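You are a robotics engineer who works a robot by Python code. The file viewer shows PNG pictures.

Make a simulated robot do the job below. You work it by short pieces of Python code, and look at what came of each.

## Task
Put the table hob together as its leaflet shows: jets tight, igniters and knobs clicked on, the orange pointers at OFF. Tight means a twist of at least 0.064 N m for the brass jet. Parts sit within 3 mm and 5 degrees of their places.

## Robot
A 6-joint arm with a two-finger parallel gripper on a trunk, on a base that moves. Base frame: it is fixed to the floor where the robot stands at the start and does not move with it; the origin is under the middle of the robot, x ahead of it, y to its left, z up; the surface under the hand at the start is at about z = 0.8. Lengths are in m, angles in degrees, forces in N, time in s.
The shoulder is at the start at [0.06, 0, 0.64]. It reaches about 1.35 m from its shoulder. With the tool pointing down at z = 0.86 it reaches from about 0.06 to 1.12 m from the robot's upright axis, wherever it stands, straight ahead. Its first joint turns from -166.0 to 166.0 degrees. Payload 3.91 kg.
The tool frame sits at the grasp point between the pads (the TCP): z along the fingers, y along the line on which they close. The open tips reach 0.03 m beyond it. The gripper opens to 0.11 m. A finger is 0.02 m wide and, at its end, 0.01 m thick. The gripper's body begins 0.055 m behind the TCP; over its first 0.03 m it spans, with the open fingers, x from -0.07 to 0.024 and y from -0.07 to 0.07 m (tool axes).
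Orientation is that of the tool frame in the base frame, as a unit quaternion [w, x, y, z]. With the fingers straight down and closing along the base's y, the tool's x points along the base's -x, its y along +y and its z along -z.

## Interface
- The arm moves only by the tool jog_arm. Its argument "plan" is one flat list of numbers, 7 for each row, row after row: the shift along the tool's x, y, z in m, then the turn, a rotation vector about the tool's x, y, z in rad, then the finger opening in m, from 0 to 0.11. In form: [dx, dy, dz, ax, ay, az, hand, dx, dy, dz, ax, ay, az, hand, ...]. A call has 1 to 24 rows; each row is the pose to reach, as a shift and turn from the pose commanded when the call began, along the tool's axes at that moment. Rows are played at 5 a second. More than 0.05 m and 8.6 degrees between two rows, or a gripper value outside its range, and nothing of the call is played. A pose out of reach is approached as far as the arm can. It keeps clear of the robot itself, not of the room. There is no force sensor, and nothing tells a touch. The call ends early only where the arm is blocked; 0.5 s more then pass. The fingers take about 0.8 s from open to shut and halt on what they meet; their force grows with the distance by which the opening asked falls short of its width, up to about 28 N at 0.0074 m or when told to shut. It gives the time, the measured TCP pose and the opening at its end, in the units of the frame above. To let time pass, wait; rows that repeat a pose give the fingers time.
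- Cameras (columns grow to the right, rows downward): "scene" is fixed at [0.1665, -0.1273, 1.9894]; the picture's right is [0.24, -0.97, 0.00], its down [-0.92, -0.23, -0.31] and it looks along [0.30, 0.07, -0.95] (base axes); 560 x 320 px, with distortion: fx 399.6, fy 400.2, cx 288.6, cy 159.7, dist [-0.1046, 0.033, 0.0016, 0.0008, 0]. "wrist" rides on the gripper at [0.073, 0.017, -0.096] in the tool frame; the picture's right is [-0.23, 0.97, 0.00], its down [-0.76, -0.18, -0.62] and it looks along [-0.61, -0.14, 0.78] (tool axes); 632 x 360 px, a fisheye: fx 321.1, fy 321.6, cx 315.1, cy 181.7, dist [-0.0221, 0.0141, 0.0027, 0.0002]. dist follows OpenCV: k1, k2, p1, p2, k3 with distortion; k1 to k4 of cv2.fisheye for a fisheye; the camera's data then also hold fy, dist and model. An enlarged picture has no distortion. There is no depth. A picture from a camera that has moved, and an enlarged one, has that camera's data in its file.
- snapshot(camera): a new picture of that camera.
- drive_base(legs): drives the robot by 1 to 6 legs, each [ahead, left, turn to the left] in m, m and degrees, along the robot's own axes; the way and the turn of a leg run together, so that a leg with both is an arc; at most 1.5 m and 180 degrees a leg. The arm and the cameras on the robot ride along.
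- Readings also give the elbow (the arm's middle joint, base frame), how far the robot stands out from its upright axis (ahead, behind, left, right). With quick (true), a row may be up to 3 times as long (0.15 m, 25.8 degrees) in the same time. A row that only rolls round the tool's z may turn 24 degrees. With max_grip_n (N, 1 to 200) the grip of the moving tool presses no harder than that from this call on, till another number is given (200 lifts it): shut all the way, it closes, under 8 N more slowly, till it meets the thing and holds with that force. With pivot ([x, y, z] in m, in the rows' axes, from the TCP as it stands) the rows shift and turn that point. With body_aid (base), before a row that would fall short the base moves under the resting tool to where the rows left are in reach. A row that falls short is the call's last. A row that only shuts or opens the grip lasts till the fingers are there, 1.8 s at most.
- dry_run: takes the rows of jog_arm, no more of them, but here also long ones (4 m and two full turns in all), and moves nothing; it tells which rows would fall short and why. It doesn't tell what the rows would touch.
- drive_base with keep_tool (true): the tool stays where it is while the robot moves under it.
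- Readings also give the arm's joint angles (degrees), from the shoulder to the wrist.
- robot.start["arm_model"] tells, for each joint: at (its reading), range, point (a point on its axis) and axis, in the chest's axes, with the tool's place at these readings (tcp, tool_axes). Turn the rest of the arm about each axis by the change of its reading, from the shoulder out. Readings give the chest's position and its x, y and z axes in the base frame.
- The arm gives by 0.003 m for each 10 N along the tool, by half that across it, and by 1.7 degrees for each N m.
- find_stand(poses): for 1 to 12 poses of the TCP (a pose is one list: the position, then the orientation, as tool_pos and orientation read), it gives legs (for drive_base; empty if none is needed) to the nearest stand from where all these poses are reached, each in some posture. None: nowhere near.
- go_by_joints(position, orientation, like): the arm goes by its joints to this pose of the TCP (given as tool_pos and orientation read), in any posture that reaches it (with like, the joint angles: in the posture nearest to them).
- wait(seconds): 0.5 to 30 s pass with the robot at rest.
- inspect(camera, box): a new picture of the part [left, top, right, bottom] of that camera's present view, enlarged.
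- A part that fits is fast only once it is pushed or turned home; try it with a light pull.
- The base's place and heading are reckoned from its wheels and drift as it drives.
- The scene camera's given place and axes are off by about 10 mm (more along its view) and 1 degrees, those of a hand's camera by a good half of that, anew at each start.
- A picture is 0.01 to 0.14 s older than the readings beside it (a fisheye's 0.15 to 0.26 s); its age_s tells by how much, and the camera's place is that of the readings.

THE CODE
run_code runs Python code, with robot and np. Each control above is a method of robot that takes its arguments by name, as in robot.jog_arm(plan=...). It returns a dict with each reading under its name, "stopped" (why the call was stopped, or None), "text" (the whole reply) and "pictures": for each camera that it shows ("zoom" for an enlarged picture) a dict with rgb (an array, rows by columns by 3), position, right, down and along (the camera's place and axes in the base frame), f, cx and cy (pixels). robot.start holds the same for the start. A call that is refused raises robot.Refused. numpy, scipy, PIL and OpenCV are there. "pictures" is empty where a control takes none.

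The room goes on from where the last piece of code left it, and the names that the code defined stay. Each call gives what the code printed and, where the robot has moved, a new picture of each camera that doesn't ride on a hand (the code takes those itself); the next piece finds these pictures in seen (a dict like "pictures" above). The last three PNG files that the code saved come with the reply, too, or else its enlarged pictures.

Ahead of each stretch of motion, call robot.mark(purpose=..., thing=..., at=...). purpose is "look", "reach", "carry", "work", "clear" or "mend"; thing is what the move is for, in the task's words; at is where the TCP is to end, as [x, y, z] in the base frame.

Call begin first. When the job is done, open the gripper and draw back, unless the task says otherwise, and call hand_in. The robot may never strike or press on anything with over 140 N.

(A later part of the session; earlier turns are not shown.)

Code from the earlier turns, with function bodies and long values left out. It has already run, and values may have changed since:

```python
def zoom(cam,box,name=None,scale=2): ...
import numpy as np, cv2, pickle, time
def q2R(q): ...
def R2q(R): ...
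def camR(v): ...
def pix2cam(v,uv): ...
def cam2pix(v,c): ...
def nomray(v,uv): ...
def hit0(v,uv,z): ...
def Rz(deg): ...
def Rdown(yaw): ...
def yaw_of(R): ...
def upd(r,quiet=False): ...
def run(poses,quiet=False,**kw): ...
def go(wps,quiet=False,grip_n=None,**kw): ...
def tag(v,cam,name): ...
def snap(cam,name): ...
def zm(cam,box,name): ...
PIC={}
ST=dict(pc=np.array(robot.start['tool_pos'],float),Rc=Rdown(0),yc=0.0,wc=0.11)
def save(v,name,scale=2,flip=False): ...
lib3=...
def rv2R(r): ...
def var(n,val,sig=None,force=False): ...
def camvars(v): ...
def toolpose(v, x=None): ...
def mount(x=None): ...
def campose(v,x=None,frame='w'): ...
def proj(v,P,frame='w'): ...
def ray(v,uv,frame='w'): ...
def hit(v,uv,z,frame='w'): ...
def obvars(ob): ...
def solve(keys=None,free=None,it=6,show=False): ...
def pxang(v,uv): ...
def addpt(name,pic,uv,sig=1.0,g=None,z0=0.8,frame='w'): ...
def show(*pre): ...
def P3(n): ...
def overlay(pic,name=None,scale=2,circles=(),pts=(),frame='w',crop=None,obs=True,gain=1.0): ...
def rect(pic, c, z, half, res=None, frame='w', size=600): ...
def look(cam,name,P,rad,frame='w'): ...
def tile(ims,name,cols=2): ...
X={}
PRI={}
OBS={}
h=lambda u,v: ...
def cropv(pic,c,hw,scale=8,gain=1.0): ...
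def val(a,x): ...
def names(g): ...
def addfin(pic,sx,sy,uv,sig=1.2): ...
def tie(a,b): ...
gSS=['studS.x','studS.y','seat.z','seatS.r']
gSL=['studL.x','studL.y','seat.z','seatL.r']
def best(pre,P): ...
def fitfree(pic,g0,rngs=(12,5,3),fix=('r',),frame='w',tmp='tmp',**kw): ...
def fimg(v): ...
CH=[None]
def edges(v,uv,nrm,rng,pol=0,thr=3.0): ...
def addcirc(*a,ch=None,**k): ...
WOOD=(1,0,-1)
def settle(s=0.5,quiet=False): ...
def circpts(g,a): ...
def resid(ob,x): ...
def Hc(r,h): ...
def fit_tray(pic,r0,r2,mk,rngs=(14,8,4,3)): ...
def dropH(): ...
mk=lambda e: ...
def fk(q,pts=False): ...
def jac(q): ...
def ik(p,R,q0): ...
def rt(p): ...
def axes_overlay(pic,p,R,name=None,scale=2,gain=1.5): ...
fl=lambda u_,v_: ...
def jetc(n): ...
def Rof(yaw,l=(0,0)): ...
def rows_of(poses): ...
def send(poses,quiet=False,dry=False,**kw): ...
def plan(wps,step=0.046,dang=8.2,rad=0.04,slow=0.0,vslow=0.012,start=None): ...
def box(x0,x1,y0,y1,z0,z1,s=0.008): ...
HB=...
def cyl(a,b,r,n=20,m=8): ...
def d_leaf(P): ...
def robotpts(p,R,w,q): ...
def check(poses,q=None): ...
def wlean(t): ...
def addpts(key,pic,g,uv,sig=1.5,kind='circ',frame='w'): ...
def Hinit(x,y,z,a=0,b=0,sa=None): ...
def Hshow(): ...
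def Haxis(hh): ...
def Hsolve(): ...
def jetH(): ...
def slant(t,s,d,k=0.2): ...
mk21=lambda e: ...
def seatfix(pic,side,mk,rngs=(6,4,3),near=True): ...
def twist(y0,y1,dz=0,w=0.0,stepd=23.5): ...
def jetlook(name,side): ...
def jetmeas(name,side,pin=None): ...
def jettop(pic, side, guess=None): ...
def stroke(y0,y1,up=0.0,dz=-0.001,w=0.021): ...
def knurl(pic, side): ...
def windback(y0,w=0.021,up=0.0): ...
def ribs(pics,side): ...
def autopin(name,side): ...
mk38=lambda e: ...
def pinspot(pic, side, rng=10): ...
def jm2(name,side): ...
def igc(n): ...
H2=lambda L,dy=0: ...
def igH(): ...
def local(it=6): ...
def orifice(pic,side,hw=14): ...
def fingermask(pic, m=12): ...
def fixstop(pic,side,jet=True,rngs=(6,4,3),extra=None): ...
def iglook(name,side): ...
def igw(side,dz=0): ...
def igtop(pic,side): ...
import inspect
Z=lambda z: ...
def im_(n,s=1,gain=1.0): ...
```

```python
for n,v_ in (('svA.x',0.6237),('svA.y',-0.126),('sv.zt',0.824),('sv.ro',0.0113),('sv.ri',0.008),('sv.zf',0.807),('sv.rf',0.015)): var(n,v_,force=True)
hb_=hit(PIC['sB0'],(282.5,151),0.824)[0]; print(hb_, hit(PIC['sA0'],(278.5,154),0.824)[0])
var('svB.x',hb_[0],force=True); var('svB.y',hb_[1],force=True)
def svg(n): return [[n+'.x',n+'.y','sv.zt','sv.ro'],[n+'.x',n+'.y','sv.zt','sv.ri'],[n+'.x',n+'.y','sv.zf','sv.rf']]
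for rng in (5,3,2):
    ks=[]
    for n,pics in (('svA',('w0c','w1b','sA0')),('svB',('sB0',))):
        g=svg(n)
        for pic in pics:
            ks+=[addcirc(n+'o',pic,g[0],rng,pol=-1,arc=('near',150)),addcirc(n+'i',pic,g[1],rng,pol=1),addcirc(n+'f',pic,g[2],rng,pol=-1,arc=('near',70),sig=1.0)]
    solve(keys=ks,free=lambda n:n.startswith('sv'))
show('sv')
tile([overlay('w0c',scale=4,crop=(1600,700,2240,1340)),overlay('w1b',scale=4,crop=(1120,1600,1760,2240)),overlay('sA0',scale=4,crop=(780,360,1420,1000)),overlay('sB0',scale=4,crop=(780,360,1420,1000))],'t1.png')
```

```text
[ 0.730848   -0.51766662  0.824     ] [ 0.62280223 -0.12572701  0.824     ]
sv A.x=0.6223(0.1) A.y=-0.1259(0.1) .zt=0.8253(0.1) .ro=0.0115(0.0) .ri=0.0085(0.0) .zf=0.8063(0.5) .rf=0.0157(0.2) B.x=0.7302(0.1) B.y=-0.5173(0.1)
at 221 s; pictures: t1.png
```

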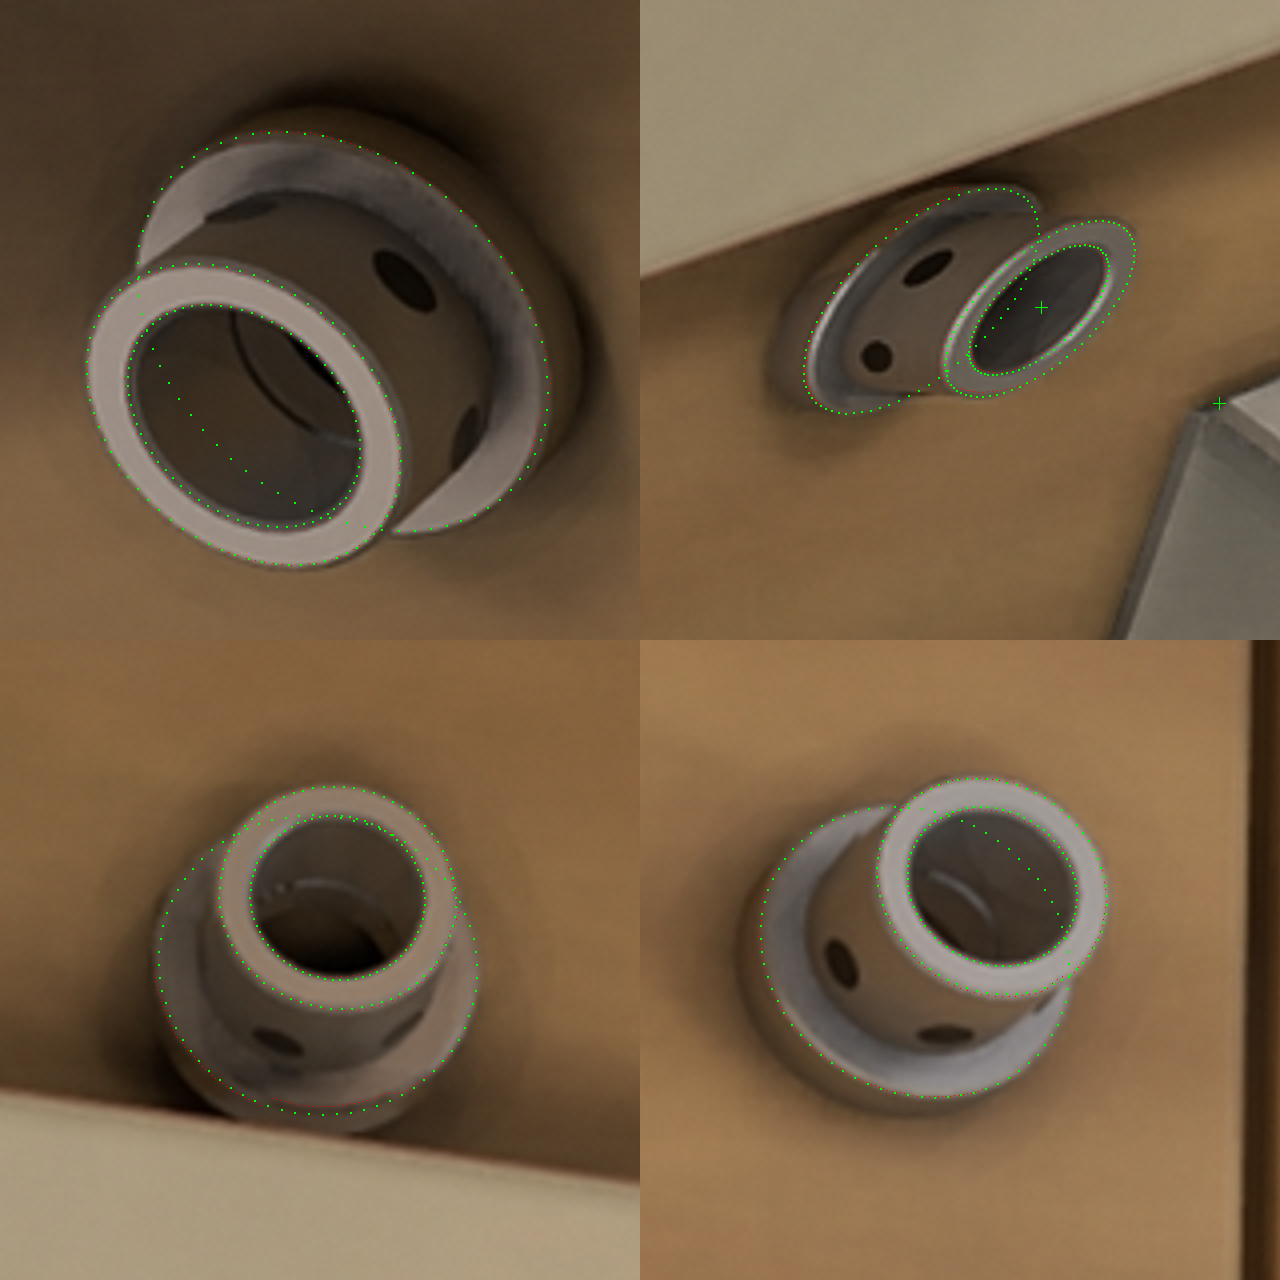

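```python
A_=np.array([X['svA.x'],X['svA.y']]); yA=-8
p=ST['pc']
wp=[(p[0],p[1],0.950,0,0.03),(A_[0]-0.004,A_[1]+0.01,0.945,yA,0.038),(A_[0],A_[1]-0.0003,0.875,yA,0.038),(A_[0],A_[1]-0.0005,0.8375,yA,0.038)]
P=plan(wp,rad=[0.025,0.05,0.01],slow=0.03,start=list(p)+[0,0.022,0,0])
check(P)
for q in P: print(q[0].round(4),round(q[1],1),round(q[2],3))
print({k:(v.min(0).round(3),v.max(0).round(3)) for k,v in HB.items()})
```

```text
10 rows {'wall': (0.3991, 'body', 0), 'back': (0.1685, 'copper', 7), 'leaf': (0.0375, 'fing', 9)} j7 -5..6 end [ 12.6   1.4 113.6  -0.   65.   -4.6]
[0.5109 0.0451 0.931 ] -0.0 0.026
[0.5293 0.0176 0.9491] -1.4 0.031
[ 0.5545 -0.0203  0.948 ] -3.3 0.033
[ 0.5798 -0.0581  0.9468] -5.1 0.035
[ 0.6048 -0.0958  0.9425] -7.0 0.037
[ 0.6202 -0.1208  0.9112] -8.0 0.038
[ 0.6222 -0.1259  0.8751] -8.0 0.038
[ 0.6223 -0.1263  0.8607] -8.0 0.038
[ 0.6223 -0.1264  0.8488] -8.0 0.038
[ 0.6223 -0.1264  0.8375] -8.0 0.038
{'body': (array([-0.024, -0.058, -0.125]), array([ 0.024,  0.058, -0.055])), 'copper': (array([-0.118, -0.036, -0.135]), array([-0.03 ,  0.036, -0.055])), 'cam': (array([ 0.06,  0.  , -0.13]), array([ 0.1  ,  0.04 , -0.085]))}
at 221 s; pictures: none, as the robot has not moved
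```

```python
robot.mark(purpose='clear',thing='left igniter',at=[float(p[0]),float(p[1]),0.95])
send([(p.copy(),0,0.022)],max_grip_n=12)
robot.mark(purpose='reach',thing='air sleeve',at=[float(A_[0]),float(A_[1]),0.84])
wp=[(p[0],p[1],0.958,0,0.03),(A_[0]-0.004,A_[1]+0.01,0.948,yA,0.038),(A_[0],A_[1]-0.0003,0.875,yA,0.038),(A_[0],A_[1]-0.0005,0.8375,yA,0.038)]
go(wp,rad=[0.022,0.05,0.01],slow=0.03)
settle()
look('wrist','v76',[A_[0],A_[1],0.815],0.035)
def svfit(pic,n,rngs=(14,6,3)):
    g=svg(n); mk=fingermask(pic,6)
    for rng in rngs:
        addcirc(n+'o',pic,g[0],rng,pol=-1,arc=('near',60),sig=1.0); addcirc(n+'i',pic,g[1],rng,pol=1,arc=('near',70)); addcirc(n+'f',pic,g[2],rng,pol=-1,arc=('near',50),sig=1.0); local()
    pt,R=toolpose(PIC[pic]); rel=(np.array([X[n+'.x'],X[n+'.y'],0.8])-pt)@R
    print(pic,pt.round(4),((pt-ST['pc'])*1e3).round(1),'base in tool',(rel*1e3).round(2)); return pt,R,rel
overlay('v76','t1.png',scale=2,circles=svg('svA'))
```

```text
t 221.6 p [0.5117 0.0461 0.913 ] yaw 0.2 w 0.0219 err mm [1.  0.6 2. ] deg [-0.23  0.23  0.23] j [-6.0, -12.8, 0.0, 119.0, -0.2, 73.9, 5.8] 
t 224.3 p [ 0.62   -0.1251  0.8411] yaw -7.7 w 0.0376 err mm [-2.3  1.3  3.6] deg [0.02 0.23 0.32] j [12.6, 0.8, 0.0, 113.5, 0.0, 65.7, -4.8] 
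t 224.8 p [ 0.6202 -0.125   0.8411] yaw -7.7 w 0.0376 err mm [-2.1  1.4  3.6] deg [0.02 0.23 0.32] j [12.5, 0.8, 0.0, 113.5, 0.0, 65.7, -4.8]
at 225 s; pictures: scene, t1.png
```

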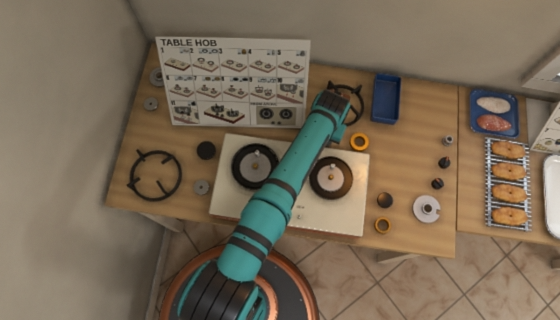

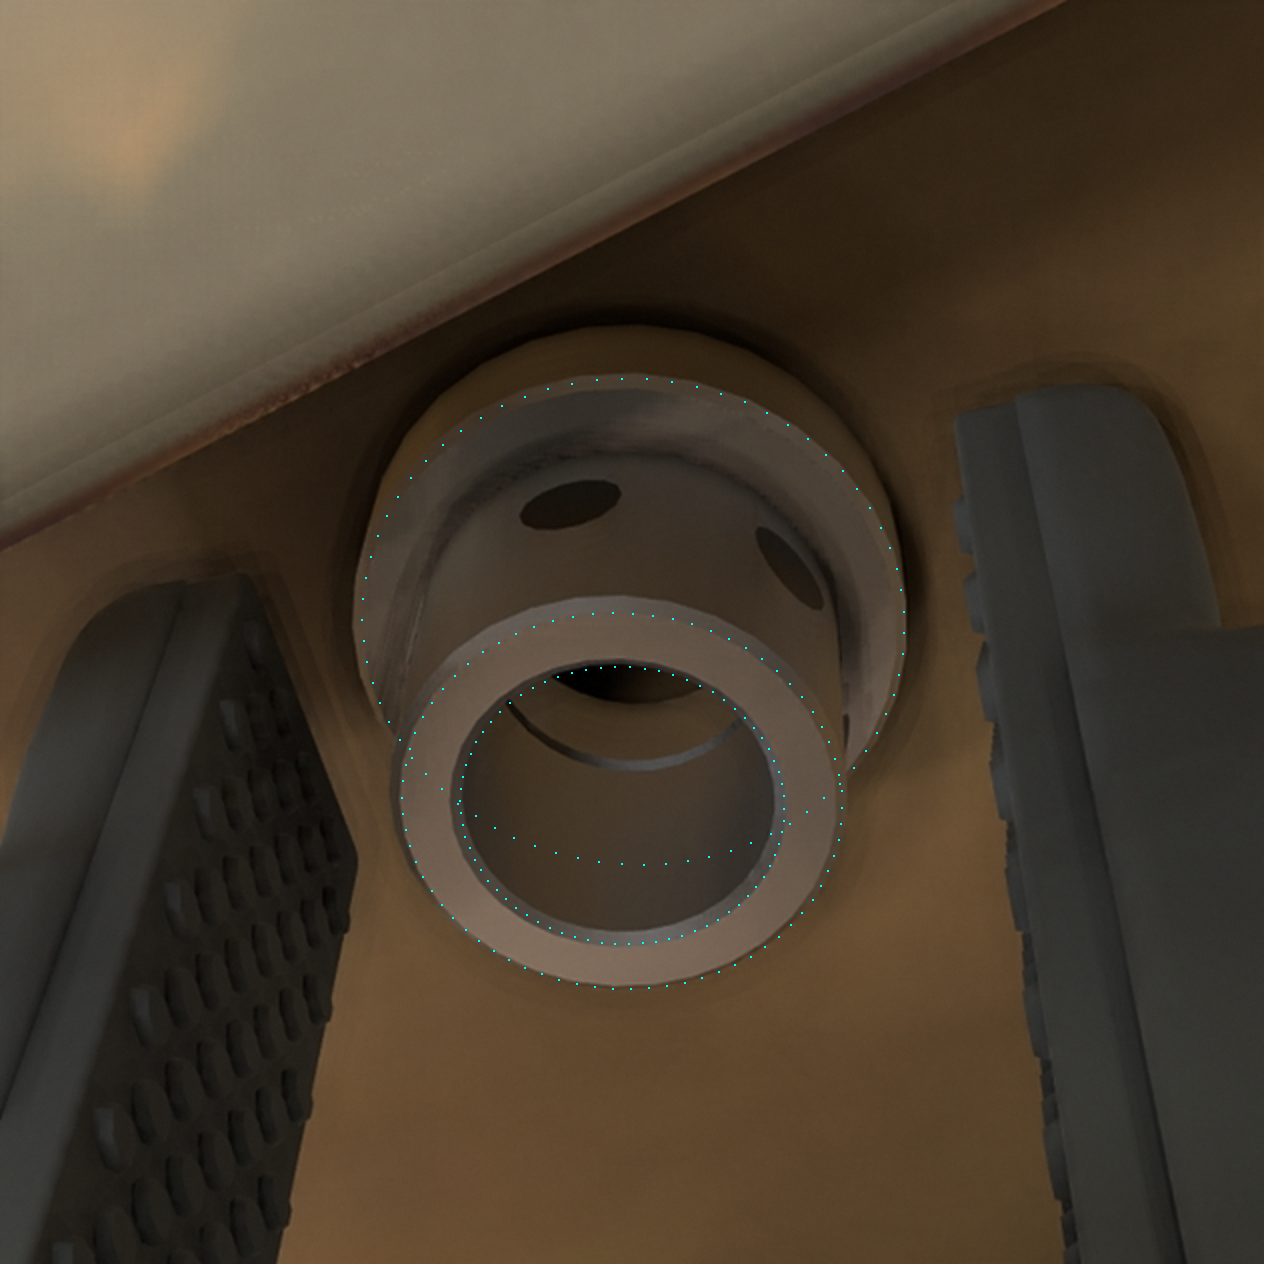

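```python
pA=ST['pc'].copy()
send([(pA,yA,0)],max_grip_n=14)
settle()
look('wrist','v77',[A_[0],A_[1],0.815],0.028)
pt,R=toolpose(PIC['v77']); rel=(np.array([A_[0],A_[1],0.8])-pt)@R; print(pt,rel)
overlay('v77','t1.png',scale=2,circles=svg('svA')+[['svA.x','svA.y',0.8003,0.016]])
```

```text
t 225.7 p [ 0.621  -0.1237  0.8409] yaw -7.9 w 0.0229 err mm [-1.3  2.7  3.4] deg [0.02 0.23 0.09] j [12.5, 0.9, 0.0, 113.4, 0.0, 65.8, -4.6] 
t 226.2 p [ 0.6211 -0.1237  0.8409] yaw -7.9 w 0.0227 err mm [-1.2  2.7  3.4] deg [0.02 0.23 0.09] j [12.5, 0.9, 0.0, 113.4, 0.0, 65.8, -4.7] 
[ 0.62160916 -0.12412634  0.84131667] [-0.00111336 -0.00168825  0.04131228]
at 226 s; pictures: scene, t1.png
```

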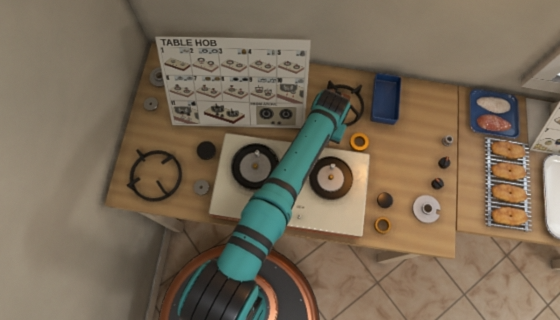

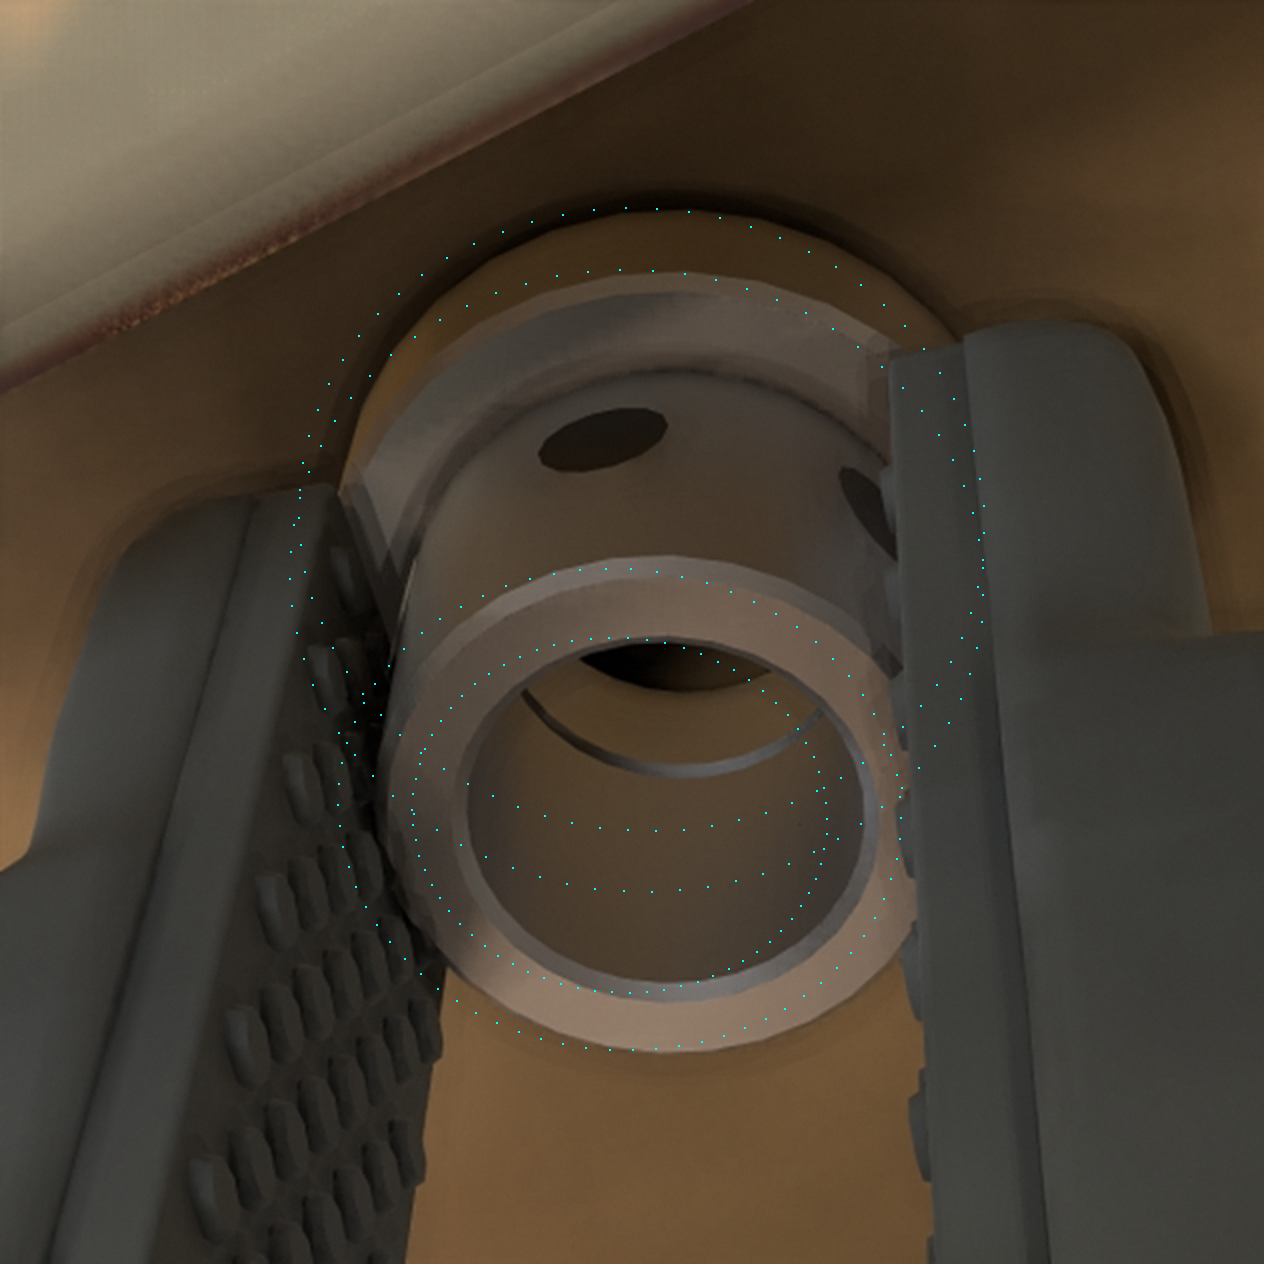

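```python
for n,v_ in (('sv.H',-0.025),('sv.H2',-0.0244),('sv.r12',0.012),('sv.r8',0.008),('sv.r86',0.0086),('sv.r114',0.0114),('sv.r16',0.016),('sv.hf',-0.0064)): var(n,v_,0.0007,force=True)
def svH(): return [Hc('sv.r114','sv.H'),Hc('sv.r12','sv.H2'),Hc('sv.r86','sv.H'),Hc('sv.r8','sv.H2'),Hc('sv.r16','sv.hf'),Hc('sv.r16',-0.0005)]
def svmeas(pic,dims=False,rngs=(5,3,2)):
    g=svH()
    for rng in rngs:
        addcirc('H1',pic,g[0],rng,pol=-1,arc=('near',35),frame='t') if False else None
        addcirc('H2',pic,g[1],rng,pol=-1,arc=('far',45) if False else ('near',45),frame='t')
        addcirc('H3',pic,g[2],rng,pol=1,arc=('near',60),frame='t',sig=1.0)
        addcirc('H4',pic,g[3],rng,pol=1,arc=('far',80),frame='t')
        addcirc('H5',pic,g[4],rng,pol=-1,arc=('near',45),frame='t')
        addcirc('H6',pic,g[5],rng,arc=('near',45),frame='t')
        addcirc('H7',pic,g[0],rng,arc=('far',35),frame='t')
        solve(keys=[k for k in OBS if k.startswith('H')],free=lambda n:n.startswith('H.') or (dims and n.startswith('sv.')),it=8)
    Hshow()
dropH(); up=R.T@[0,0,-1.]; Hinit(-0.0011,0.0,0.0412,-up[1],up[0],sa=0.3); PRI['H.z']=(0.0412,0.0005)
svmeas('v77',dims=True,rngs=(6,4,3,2)); show('sv.')
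overlay('v77','t1.png',scale=2)
```

```text
H [-1.4   0.18 41.09] +- [0.29 0.1  0.49] tilt [-0.1 -0.1] +- [0.1 0.3]
sv. zt=0.8253(0.1) ro=0.0115(0.0) ri=0.0085(0.0) zf=0.8063(0.5) rf=0.0157(0.2) H=-0.0255(0.3) H2=-0.0250(0.3) r12=0.0119(0.1) r8=0.0081(0.1) r86=0.0087(0.1) r114=0.0114(0.2) r16=0.0159(0.2) hf=-0.0072(0.1)
at 226 s; pictures: t1.png
```

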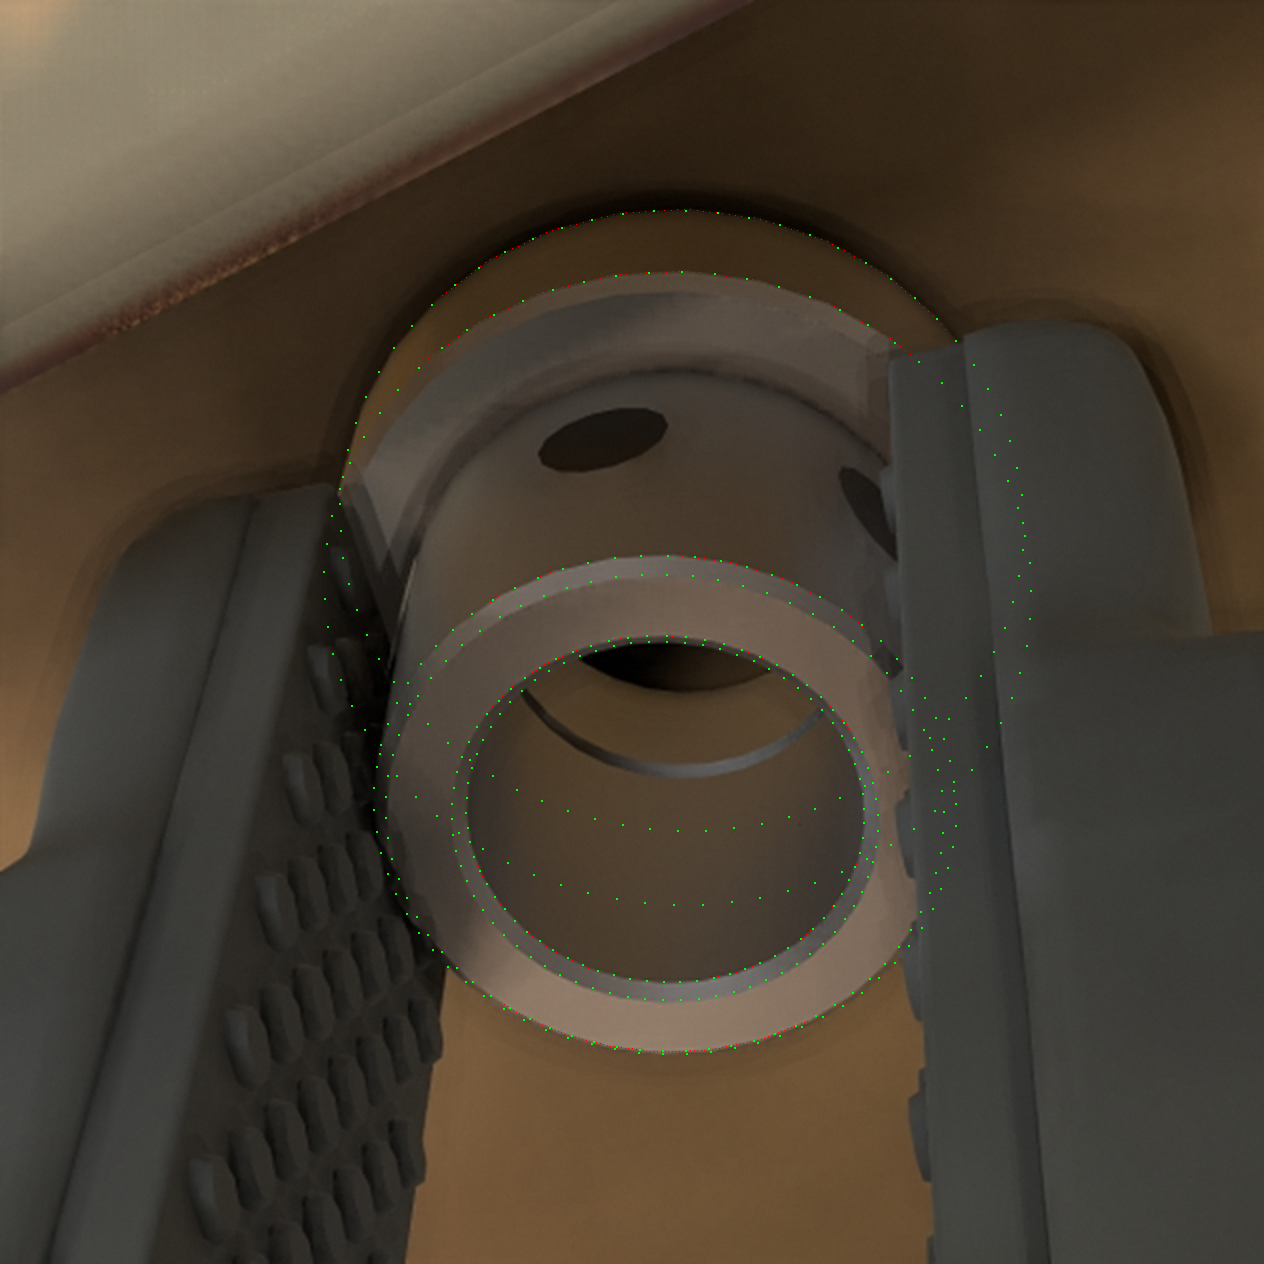

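```python
REL=Haxis(0); print(REL)
def tcp_for(P,yaw,rel=None): return np.array(P)-Rdown(yaw)@(REL if rel is None else rel)
jL=np.array([X['studL.x'],X['studL.y']]); jS=np.array([X['studS.x'],X['studS.y']])
t=tcp_for([jL[0],jL[1],0.8885],yA)-[0.0007,0.0008,0.003]
robot.mark(purpose='carry',thing='air sleeve',at=[float(t[0]),float(t[1]),0.909])
wp=[(pA[0],pA[1],0.955,yA,0),(t[0]+0.003,t[1]-0.003,0.958,yA,0),(t[0],t[1],t[2],yA,0)]
go(wp,rad=[0.035,0.02],slow=0.012)
settle()
def svlook(name,side):
    j=jL if side=='L' else jS
    look('wrist',name+'a',[j[0],j[1],0.868],0.052); look('wrist',name+'b',Haxis(-0.012),0.028,frame='t')
    def extra(e):
        v=PIC[name+'a']; M=np.zeros(v['rgb'].shape[:2],np.uint8)
        P=np.concatenate([proj(v,circpts([val(a,X) for a in Hc(0.018,hh)],np.linspace(0,6.28,30)),'t') for hh in (0,-0.025)]); cv2.fillConvexPoly(M,cv2.convexHull(P.astype(np.float32)).astype(np.int32),1)
        P=np.concatenate([proj(v,circpts([X['pin%s.x'%side],X['pin%s.y'%side],z,0.008],np.linspace(0,6.28,30))) for z in (0.868,0.897)]); cv2.fillConvexPoly(M,cv2.convexHull(P.astype(np.float32)).astype(np.int32),1)
        return M[np.clip(e[:,1].astype(int),0,M.shape[0]-1),np.clip(e[:,0].astype(int),0,M.shape[1]-1)]==0
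    pt,R=fixstop(name+'a',side,jet=False,extra=extra,rngs=(10,6,4,3))
    for k in [k for k in OBS if k.startswith('H')]: OBS.pop(k)
    for n in 'ab': PRI['H.'+n]=(X['H.'+n],np.radians(0.5))
    svmeas(name+'b',rngs=(4,2))
    b=pt+R@Haxis(0); print(name,'tcp',pt.round(4),'true-cmd',((pt-ST['pc'])*1e3).round(1),'sleeve base - jet',((b-np.r_[j,0.868])*1e3).round(2))
    tile([overlay(name+'a',scale=1,circles=[[j[0],j[1],0.884,0.004],[j[0],j[1],0.868,0.007]]),overlay(name+'b',scale=1)],name+'.png'); return pt,R,b-np.r_[j,0.868]
pt78,R78,e78=svlook('v78','L')
```

```text
[-0.00139742  0.00018332  0.04109139]
t 228.8 p [0.4707 0.0406 0.9297] yaw -7.9 w 0.0227 err mm [-0.6 -1.   3.1] deg [0.02 0.23 0.09] j [-5.8, -17.2, 0.0, 120.9, 0.1, 76.5, 13.6] 
t 229.3 p [0.4707 0.0406 0.9294] yaw -7.9 w 0.0227 err mm [-0.6 -1.   2.8] deg [0.02 0.23 0.09] j [-5.8, -17.2, 0.0, 120.9, 0.1, 76.5, 13.6] 
H [-1.24  0.25 40.6 ] +- [0.04 0.05 0.09] tilt [-0.1 -0.3] +- [0.1 0.1]
v78 tcp [0.4709 0.0412 0.9288] true-cmd [-0.3 -0.4  2.2] sleeve base - jet [-1.32 -1.05 20.16]
at 229 s; pictures: scene, v78.png
```

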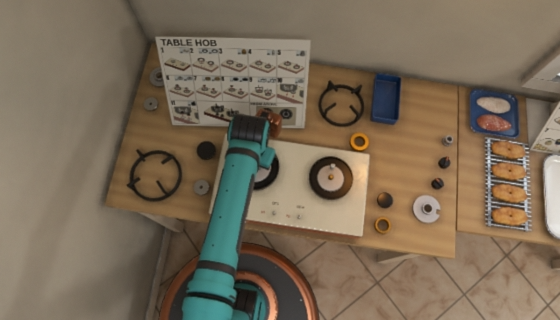

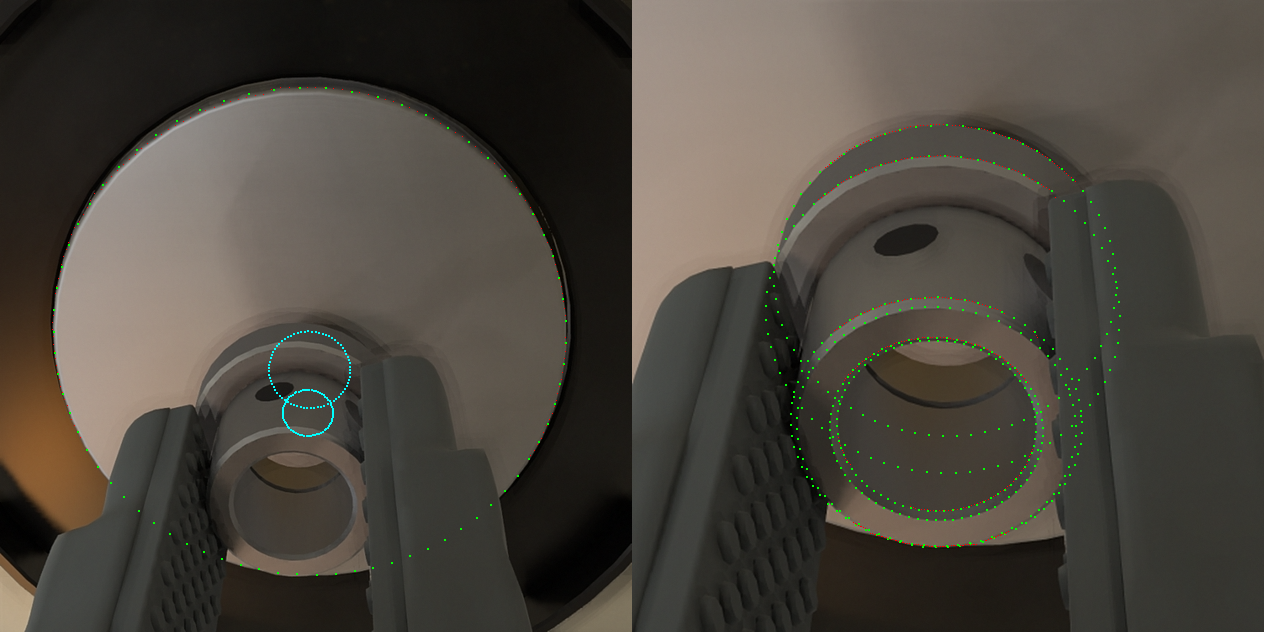

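```python
p=ST['pc']+[0.0012,0.0009,-0.0025]
send([(p,yA,0)]); settle()
pt79,R79,e79=svlook('v79','L')
```

```text
t 230.0 p [0.4708 0.0426 0.9267] yaw -7.9 w 0.0227 err mm [-1.7  0.1  2.6] deg [0.02 0.23 0.09] j [-5.9, -17.0, 0.0, 121.0, 0.1, 76.2, 13.7] 
t 230.5 p [0.4709 0.0427 0.9268] yaw -7.9 w 0.0227 err mm [-1.6  0.2  2.7] deg [0.02 0.23 0.09] j [-5.9, -17.0, 0.0, 121.0, 0.1, 76.2, 13.7] 
H [-1.19  0.31 40.37] +- [0.05 0.05 0.09] tilt [-0.1 -0.3] +- [0.1 0.1]
v79 tcp [0.4724 0.0422 0.9259] true-cmd [-0.1 -0.3  1.8] sleeve base - jet [ 0.09 -0.02 17.52]
at 231 s; pictures: scene, v79.png
```

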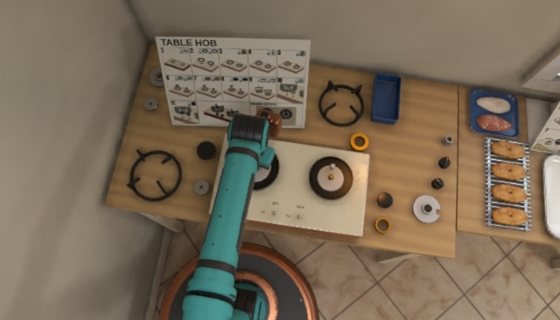

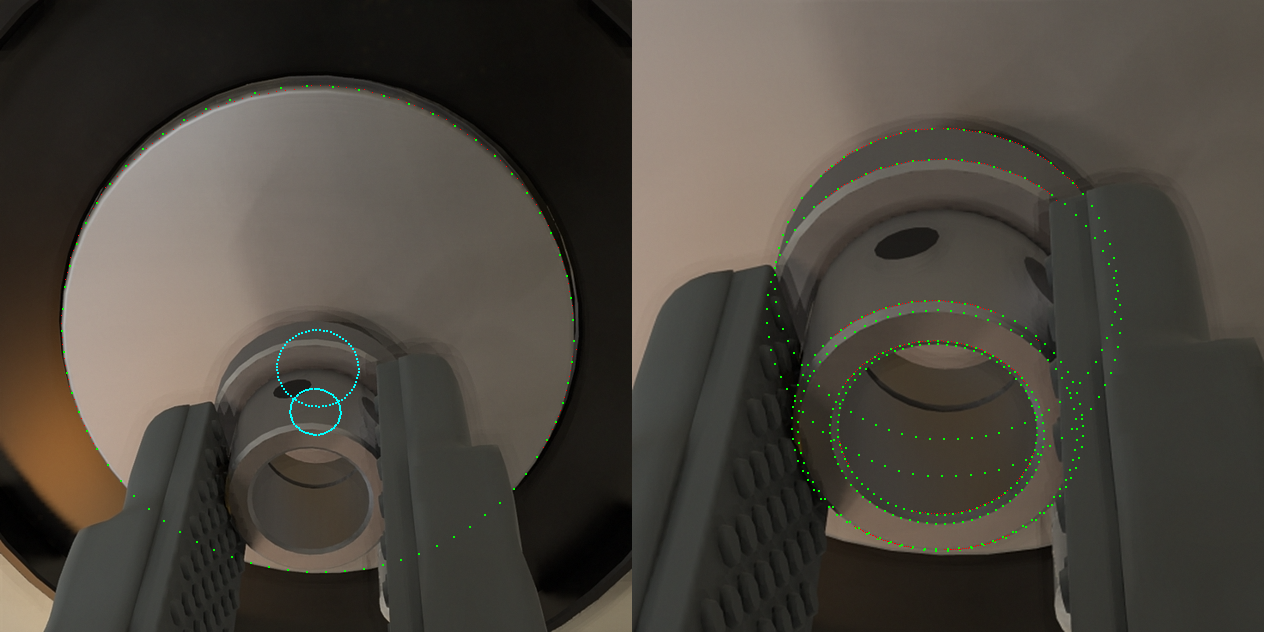

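```python
p=ST['pc'].copy(); Z=lambda z:np.r_[p[:2],z]
z0=p[2]
send([(Z(z0-0.004),yA,0),(Z(z0-0.010),yA,0),(Z(z0-0.015),yA,0),(Z(z0-0.0188),yA,0)]); settle()
pt80,R80,e80=svlook('v80','L')
```

```text
t 231.6 p [0.4728 0.042  0.9089] yaw -7.9 w 0.0228 err mm [ 0.3 -0.5  3.6] deg [0.02 0.23 0.09] j [-5.9, -16.6, 0.0, 122.5, 0.1, 74.3, 13.8] 
t 232.1 p [0.4728 0.042  0.9089] yaw -7.9 w 0.0227 err mm [ 0.3 -0.5  3.6] deg [0.02 0.23 0.09] j [-6.0, -16.6, 0.0, 122.6, 0.1, 74.2, 13.8] 
H [-1.36  0.14 40.89] +- [0.05 0.05 0.09] tilt [ 0.2 -0.2] +- [0.1 0.1]
v80 tcp [0.4729 0.0428 0.909 ] true-cmd [0.5 0.2 3.7] sleeve base - jet [0.79 0.34 0.14]
at 232 s; pictures: scene, v80.png
```

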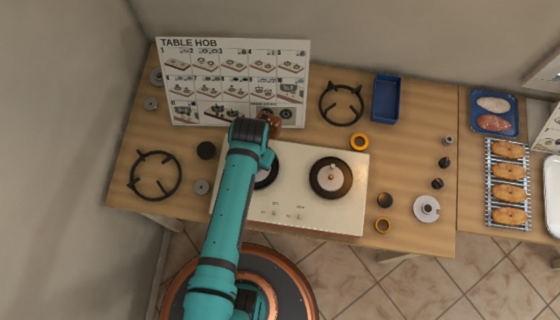

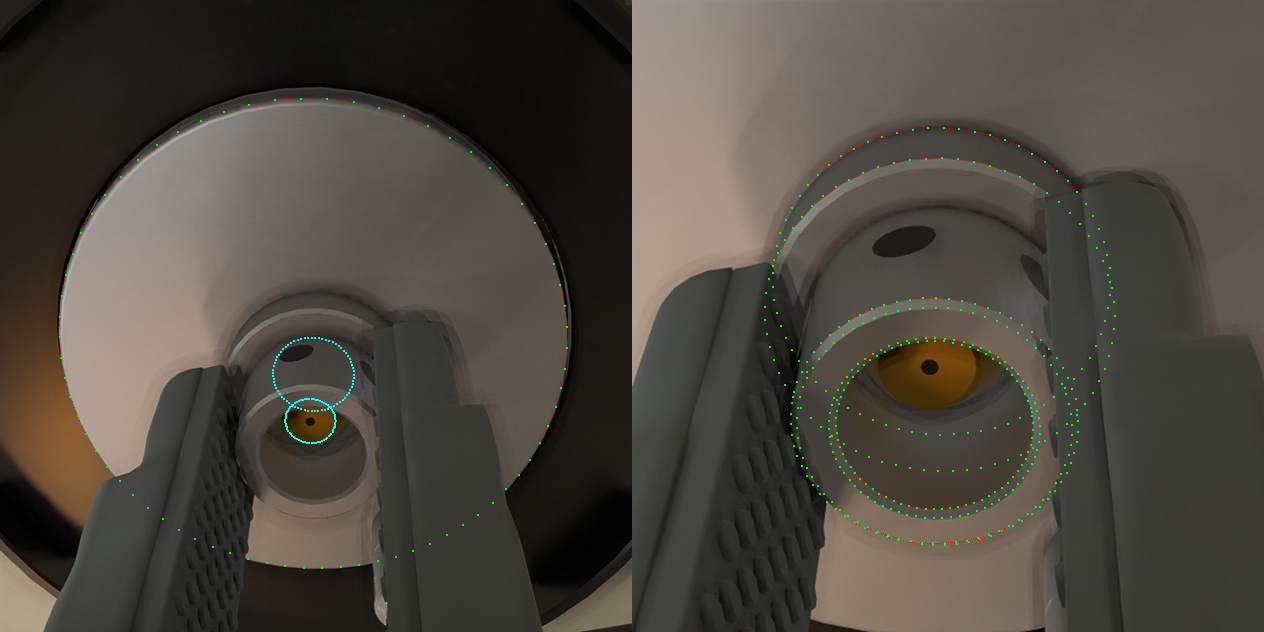

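```python
p=ST['pc'].copy(); B_=np.array([X['svB.x'],X['svB.y']])
zm('scene',[429,120,469,160],'sB1'); print(hit(PIC['sB1'],(282.5,151),0.8253)[0], np.abs(PIC['sB1']['rgb'].astype(float)-PIC['sB0']['rgb']).mean())
robot.mark(purpose='clear',thing='air sleeve',at=[float(p[0]),float(p[1]),0.95])
send([(p,yA,0.036)])
robot.mark(purpose='reach',thing='second air sleeve',at=[float(B_[0]),float(B_[1]),0.84])
wp=[(p[0],p[1],0.96,yA,0.038),(B_[0]-0.01,B_[1]+0.022,0.945,yA,0.04),(B_[0]+0.001,B_[1]-0.0007,0.872,yA,0.04),(B_[0]+0.001,B_[1]-0.001,0.8372,yA,0.04)]
go(wp,rad=[0.025,0.07,0.01],slow=0.025)
settle()
look('wrist','v81',[B_[0],B_[1],0.815],0.035)
overlay('v81','t1.png',scale=2,circles=svg('svB'))
```

```text
[ 0.73022278 -0.51720804  0.8253    ] 0.8767875861036238
t 232.7 p [0.4724 0.0423 0.9075] yaw -7.9 w 0.0355 err mm [-0.1 -0.2  2.2] deg [0.02 0.23 0.09] j [-5.9, -16.6, 0.0, 122.7, 0.0, 74.2, 13.8] 
t 237.0 p [ 0.7312 -0.5153  0.8381] yaw -8.0 w 0.0397 err mm [0.  3.  0.9] deg [ 0.11 -0.01 -0.02] j [37.6, 26.0, 0.0, 79.7, 0.2, 73.9, -29.7] 
t 237.5 p [ 0.7311 -0.5153  0.8377] yaw -8.0 w 0.0397 err mm [-0.1  3.   0.5] deg [ 0.11 -0.01 -0.02] j [37.6, 26.0, 0.0, 79.7, 0.2, 73.9, -29.8]
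at 238 s; pictures: scene, t1.png
```

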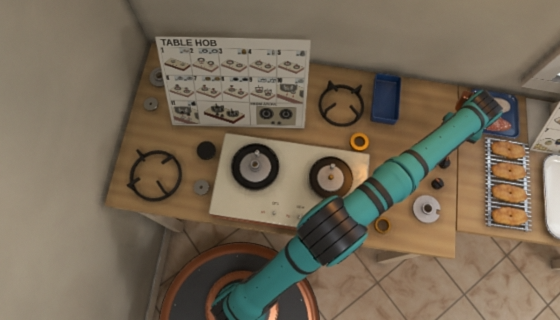

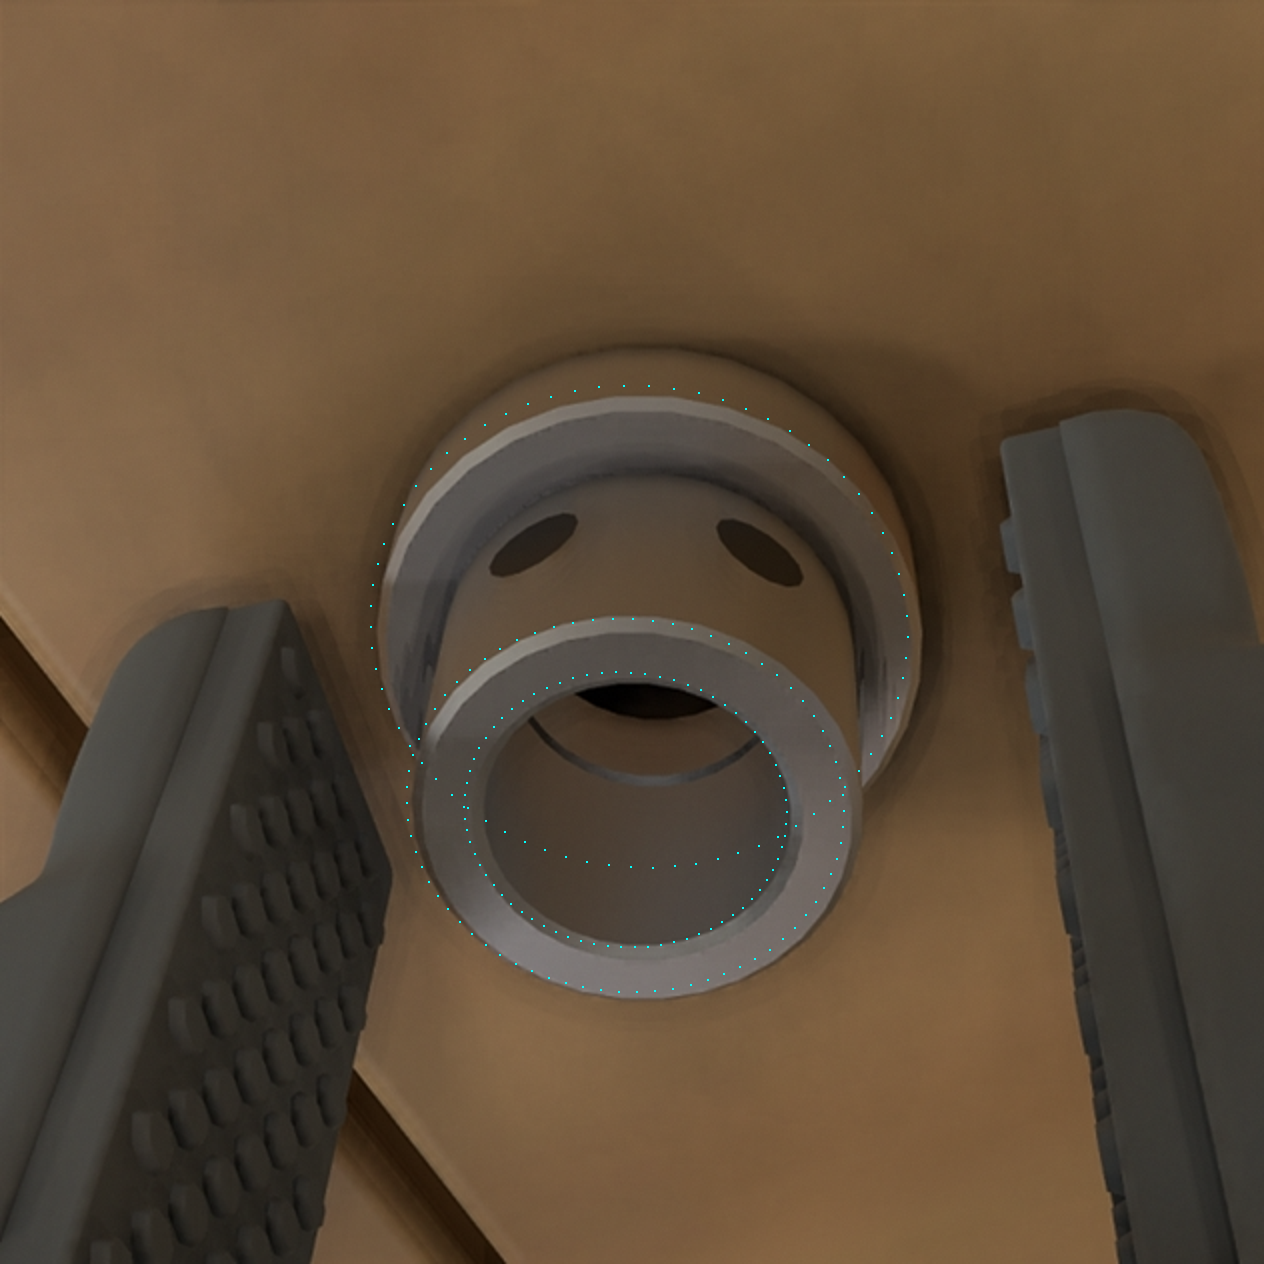

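```python
pt,R=toolpose(PIC['v81']); rel=(np.array([B_[0],B_[1],0.8])-pt)@R; print(pt,rel)
dropH(); up=R.T@[0,0,-1.]; Hinit(rel[0]-0.0003,rel[1]+0.0006,rel[2],-up[1],up[0],sa=0.3)
svmeas('v81',rngs=(6,4,3,2))
overlay('v81','t1.png',scale=1)
```

```text
[ 0.73191939 -0.51564652  0.83808497] [ 0.00169182 -0.00198332  0.03807181]
H [ 0.99 -1.51 38.32] +- [0.05 0.05 0.1 ] tilt [0.1 0.2] +- [0.1 0.1]
at 238 s; pictures: t1.png
```

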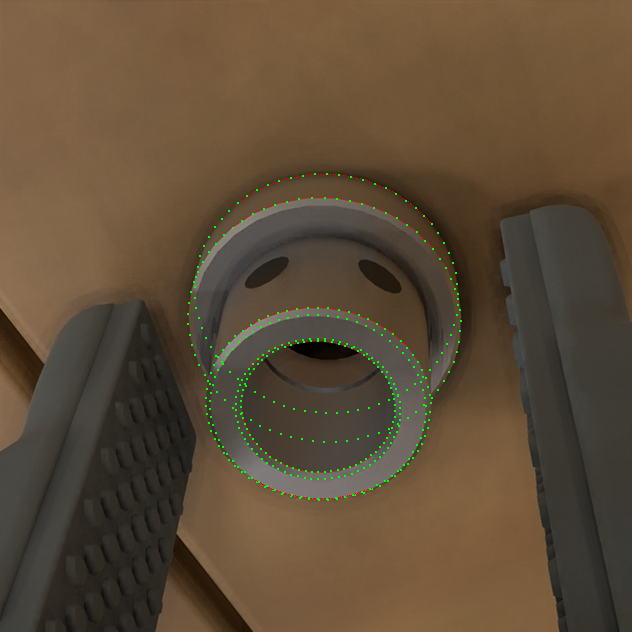

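```python
pB=ST['pc']+[-0.0003,-0.0012,0.004]
send([(pB,yA,0.036),(pB,yA,0.034),(pB,yA,0)])
settle()
look('wrist','v82',[0,0,0.028],0.028,frame='t')
pt,R=toolpose(PIC['v82']); print(pt)
dropH(); up=R.T@[0,0,-1.]; Hinit(0.0007,0.0002,pt[2]-0.8,-up[1],up[0],sa=0.5)
svmeas('v82',rngs=(10,6,4,3,2))
overlay('v82','t1.png',scale=1)
```

```text
t 239.4 p [ 0.7309 -0.518   0.8438] yaw -7.9 w 0.0231 err mm [0.  1.5 2.6] deg [ 0.34 -0.02  0.09] j [37.7, 26.1, 0.0, 79.1, 0.2, 74.7, -29.8] 
t 239.9 p [ 0.7309 -0.518   0.8439] yaw -7.9 w 0.0231 err mm [0.  1.5 2.7] deg [ 0.34 -0.02  0.09] j [37.7, 26.1, 0.0, 79.1, 0.2, 74.7, -29.8] 
[ 0.73161009 -0.51749154  0.84337468]
H [ 0.62  0.12 42.55] +- [0.04 0.05 0.08] tilt [0.2 0.1] +- [0.1 0.1]
at 240 s; pictures: scene, t1.png
```

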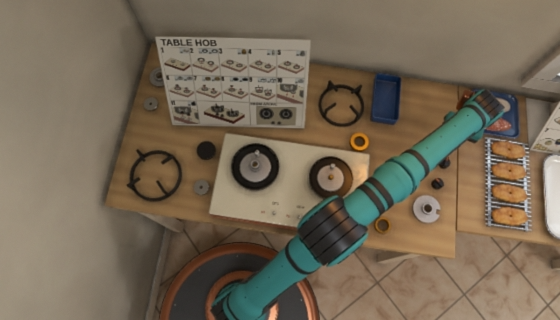

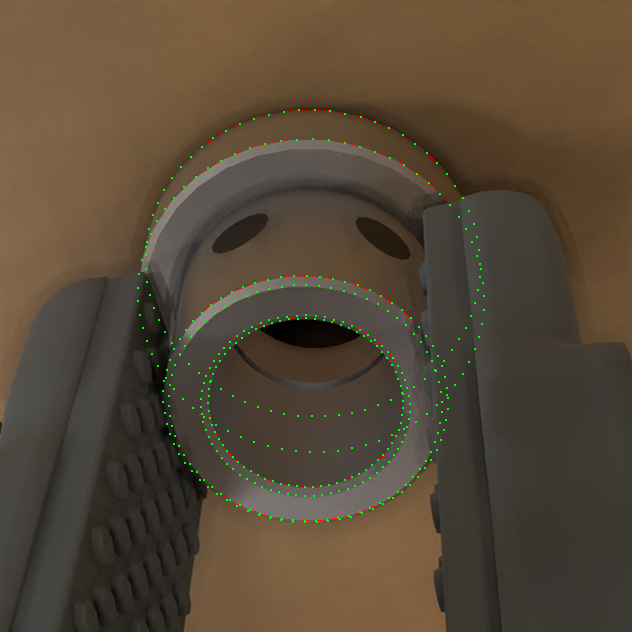

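```python
look('wrist','k82b',[0.6625,-0.518,0.815],0.03); look('wrist','k82a',[0.5866,-0.497,0.815],0.03); look('wrist','b82',[0.50,-0.47,0.81],0.05)
REL=Haxis(0)
t=tcp_for([jS[0],jS[1],0.888],yA)-[0.0,-0.0002,0.0028]
robot.mark(purpose='carry',thing='second air sleeve',at=[float(t[0]),float(t[1]),0.91])
wp=[(pB[0]-0.003,pB[1]+0.004,0.93,yA,0),(t[0]+0.06,t[1]-0.087,0.962,yA,0),(t[0]+0.001,t[1]-0.002,0.958,yA,0),(t[0],t[1],t[2],yA,0)]
go(wp,rad=[0.05,0.05,0.018],slow=0.012)
settle()
pt83,R83,e83=svlook('v83','S')
tile([im_(k) for k in ('k82b','k82a','b82') if k in PIC],'t1.png',cols=3)
```

```text
t 243.6 p [ 0.4962 -0.1758  0.9313] yaw -7.9 w 0.0231 err mm [-1.1  0.5  3.6] deg [ 0.23 -0.02  0.09] j [22.0, -11.5, 0.0, 116.0, 0.2, 75.6, -14.1] 
t 244.1 p [ 0.496  -0.1756  0.9316] yaw -7.9 w 0.0231 err mm [-1.3  0.7  3.9] deg [ 0.23 -0.02  0.09] j [22.1, -11.5, 0.0, 116.1, 0.2, 75.5, -14.2] 
H [ 0.79  0.18 42.07] +- [0.04 0.05 0.09] tilt [ 0.2 -0. ] +- [0.1 0.1]
v83 tcp [ 0.4963 -0.1758  0.9305] true-cmd [-1.   0.5  2.8] sleeve base - jet [-1.1   0.96 20.47]
at 244 s; pictures: scene, v83.png, t1.png
```

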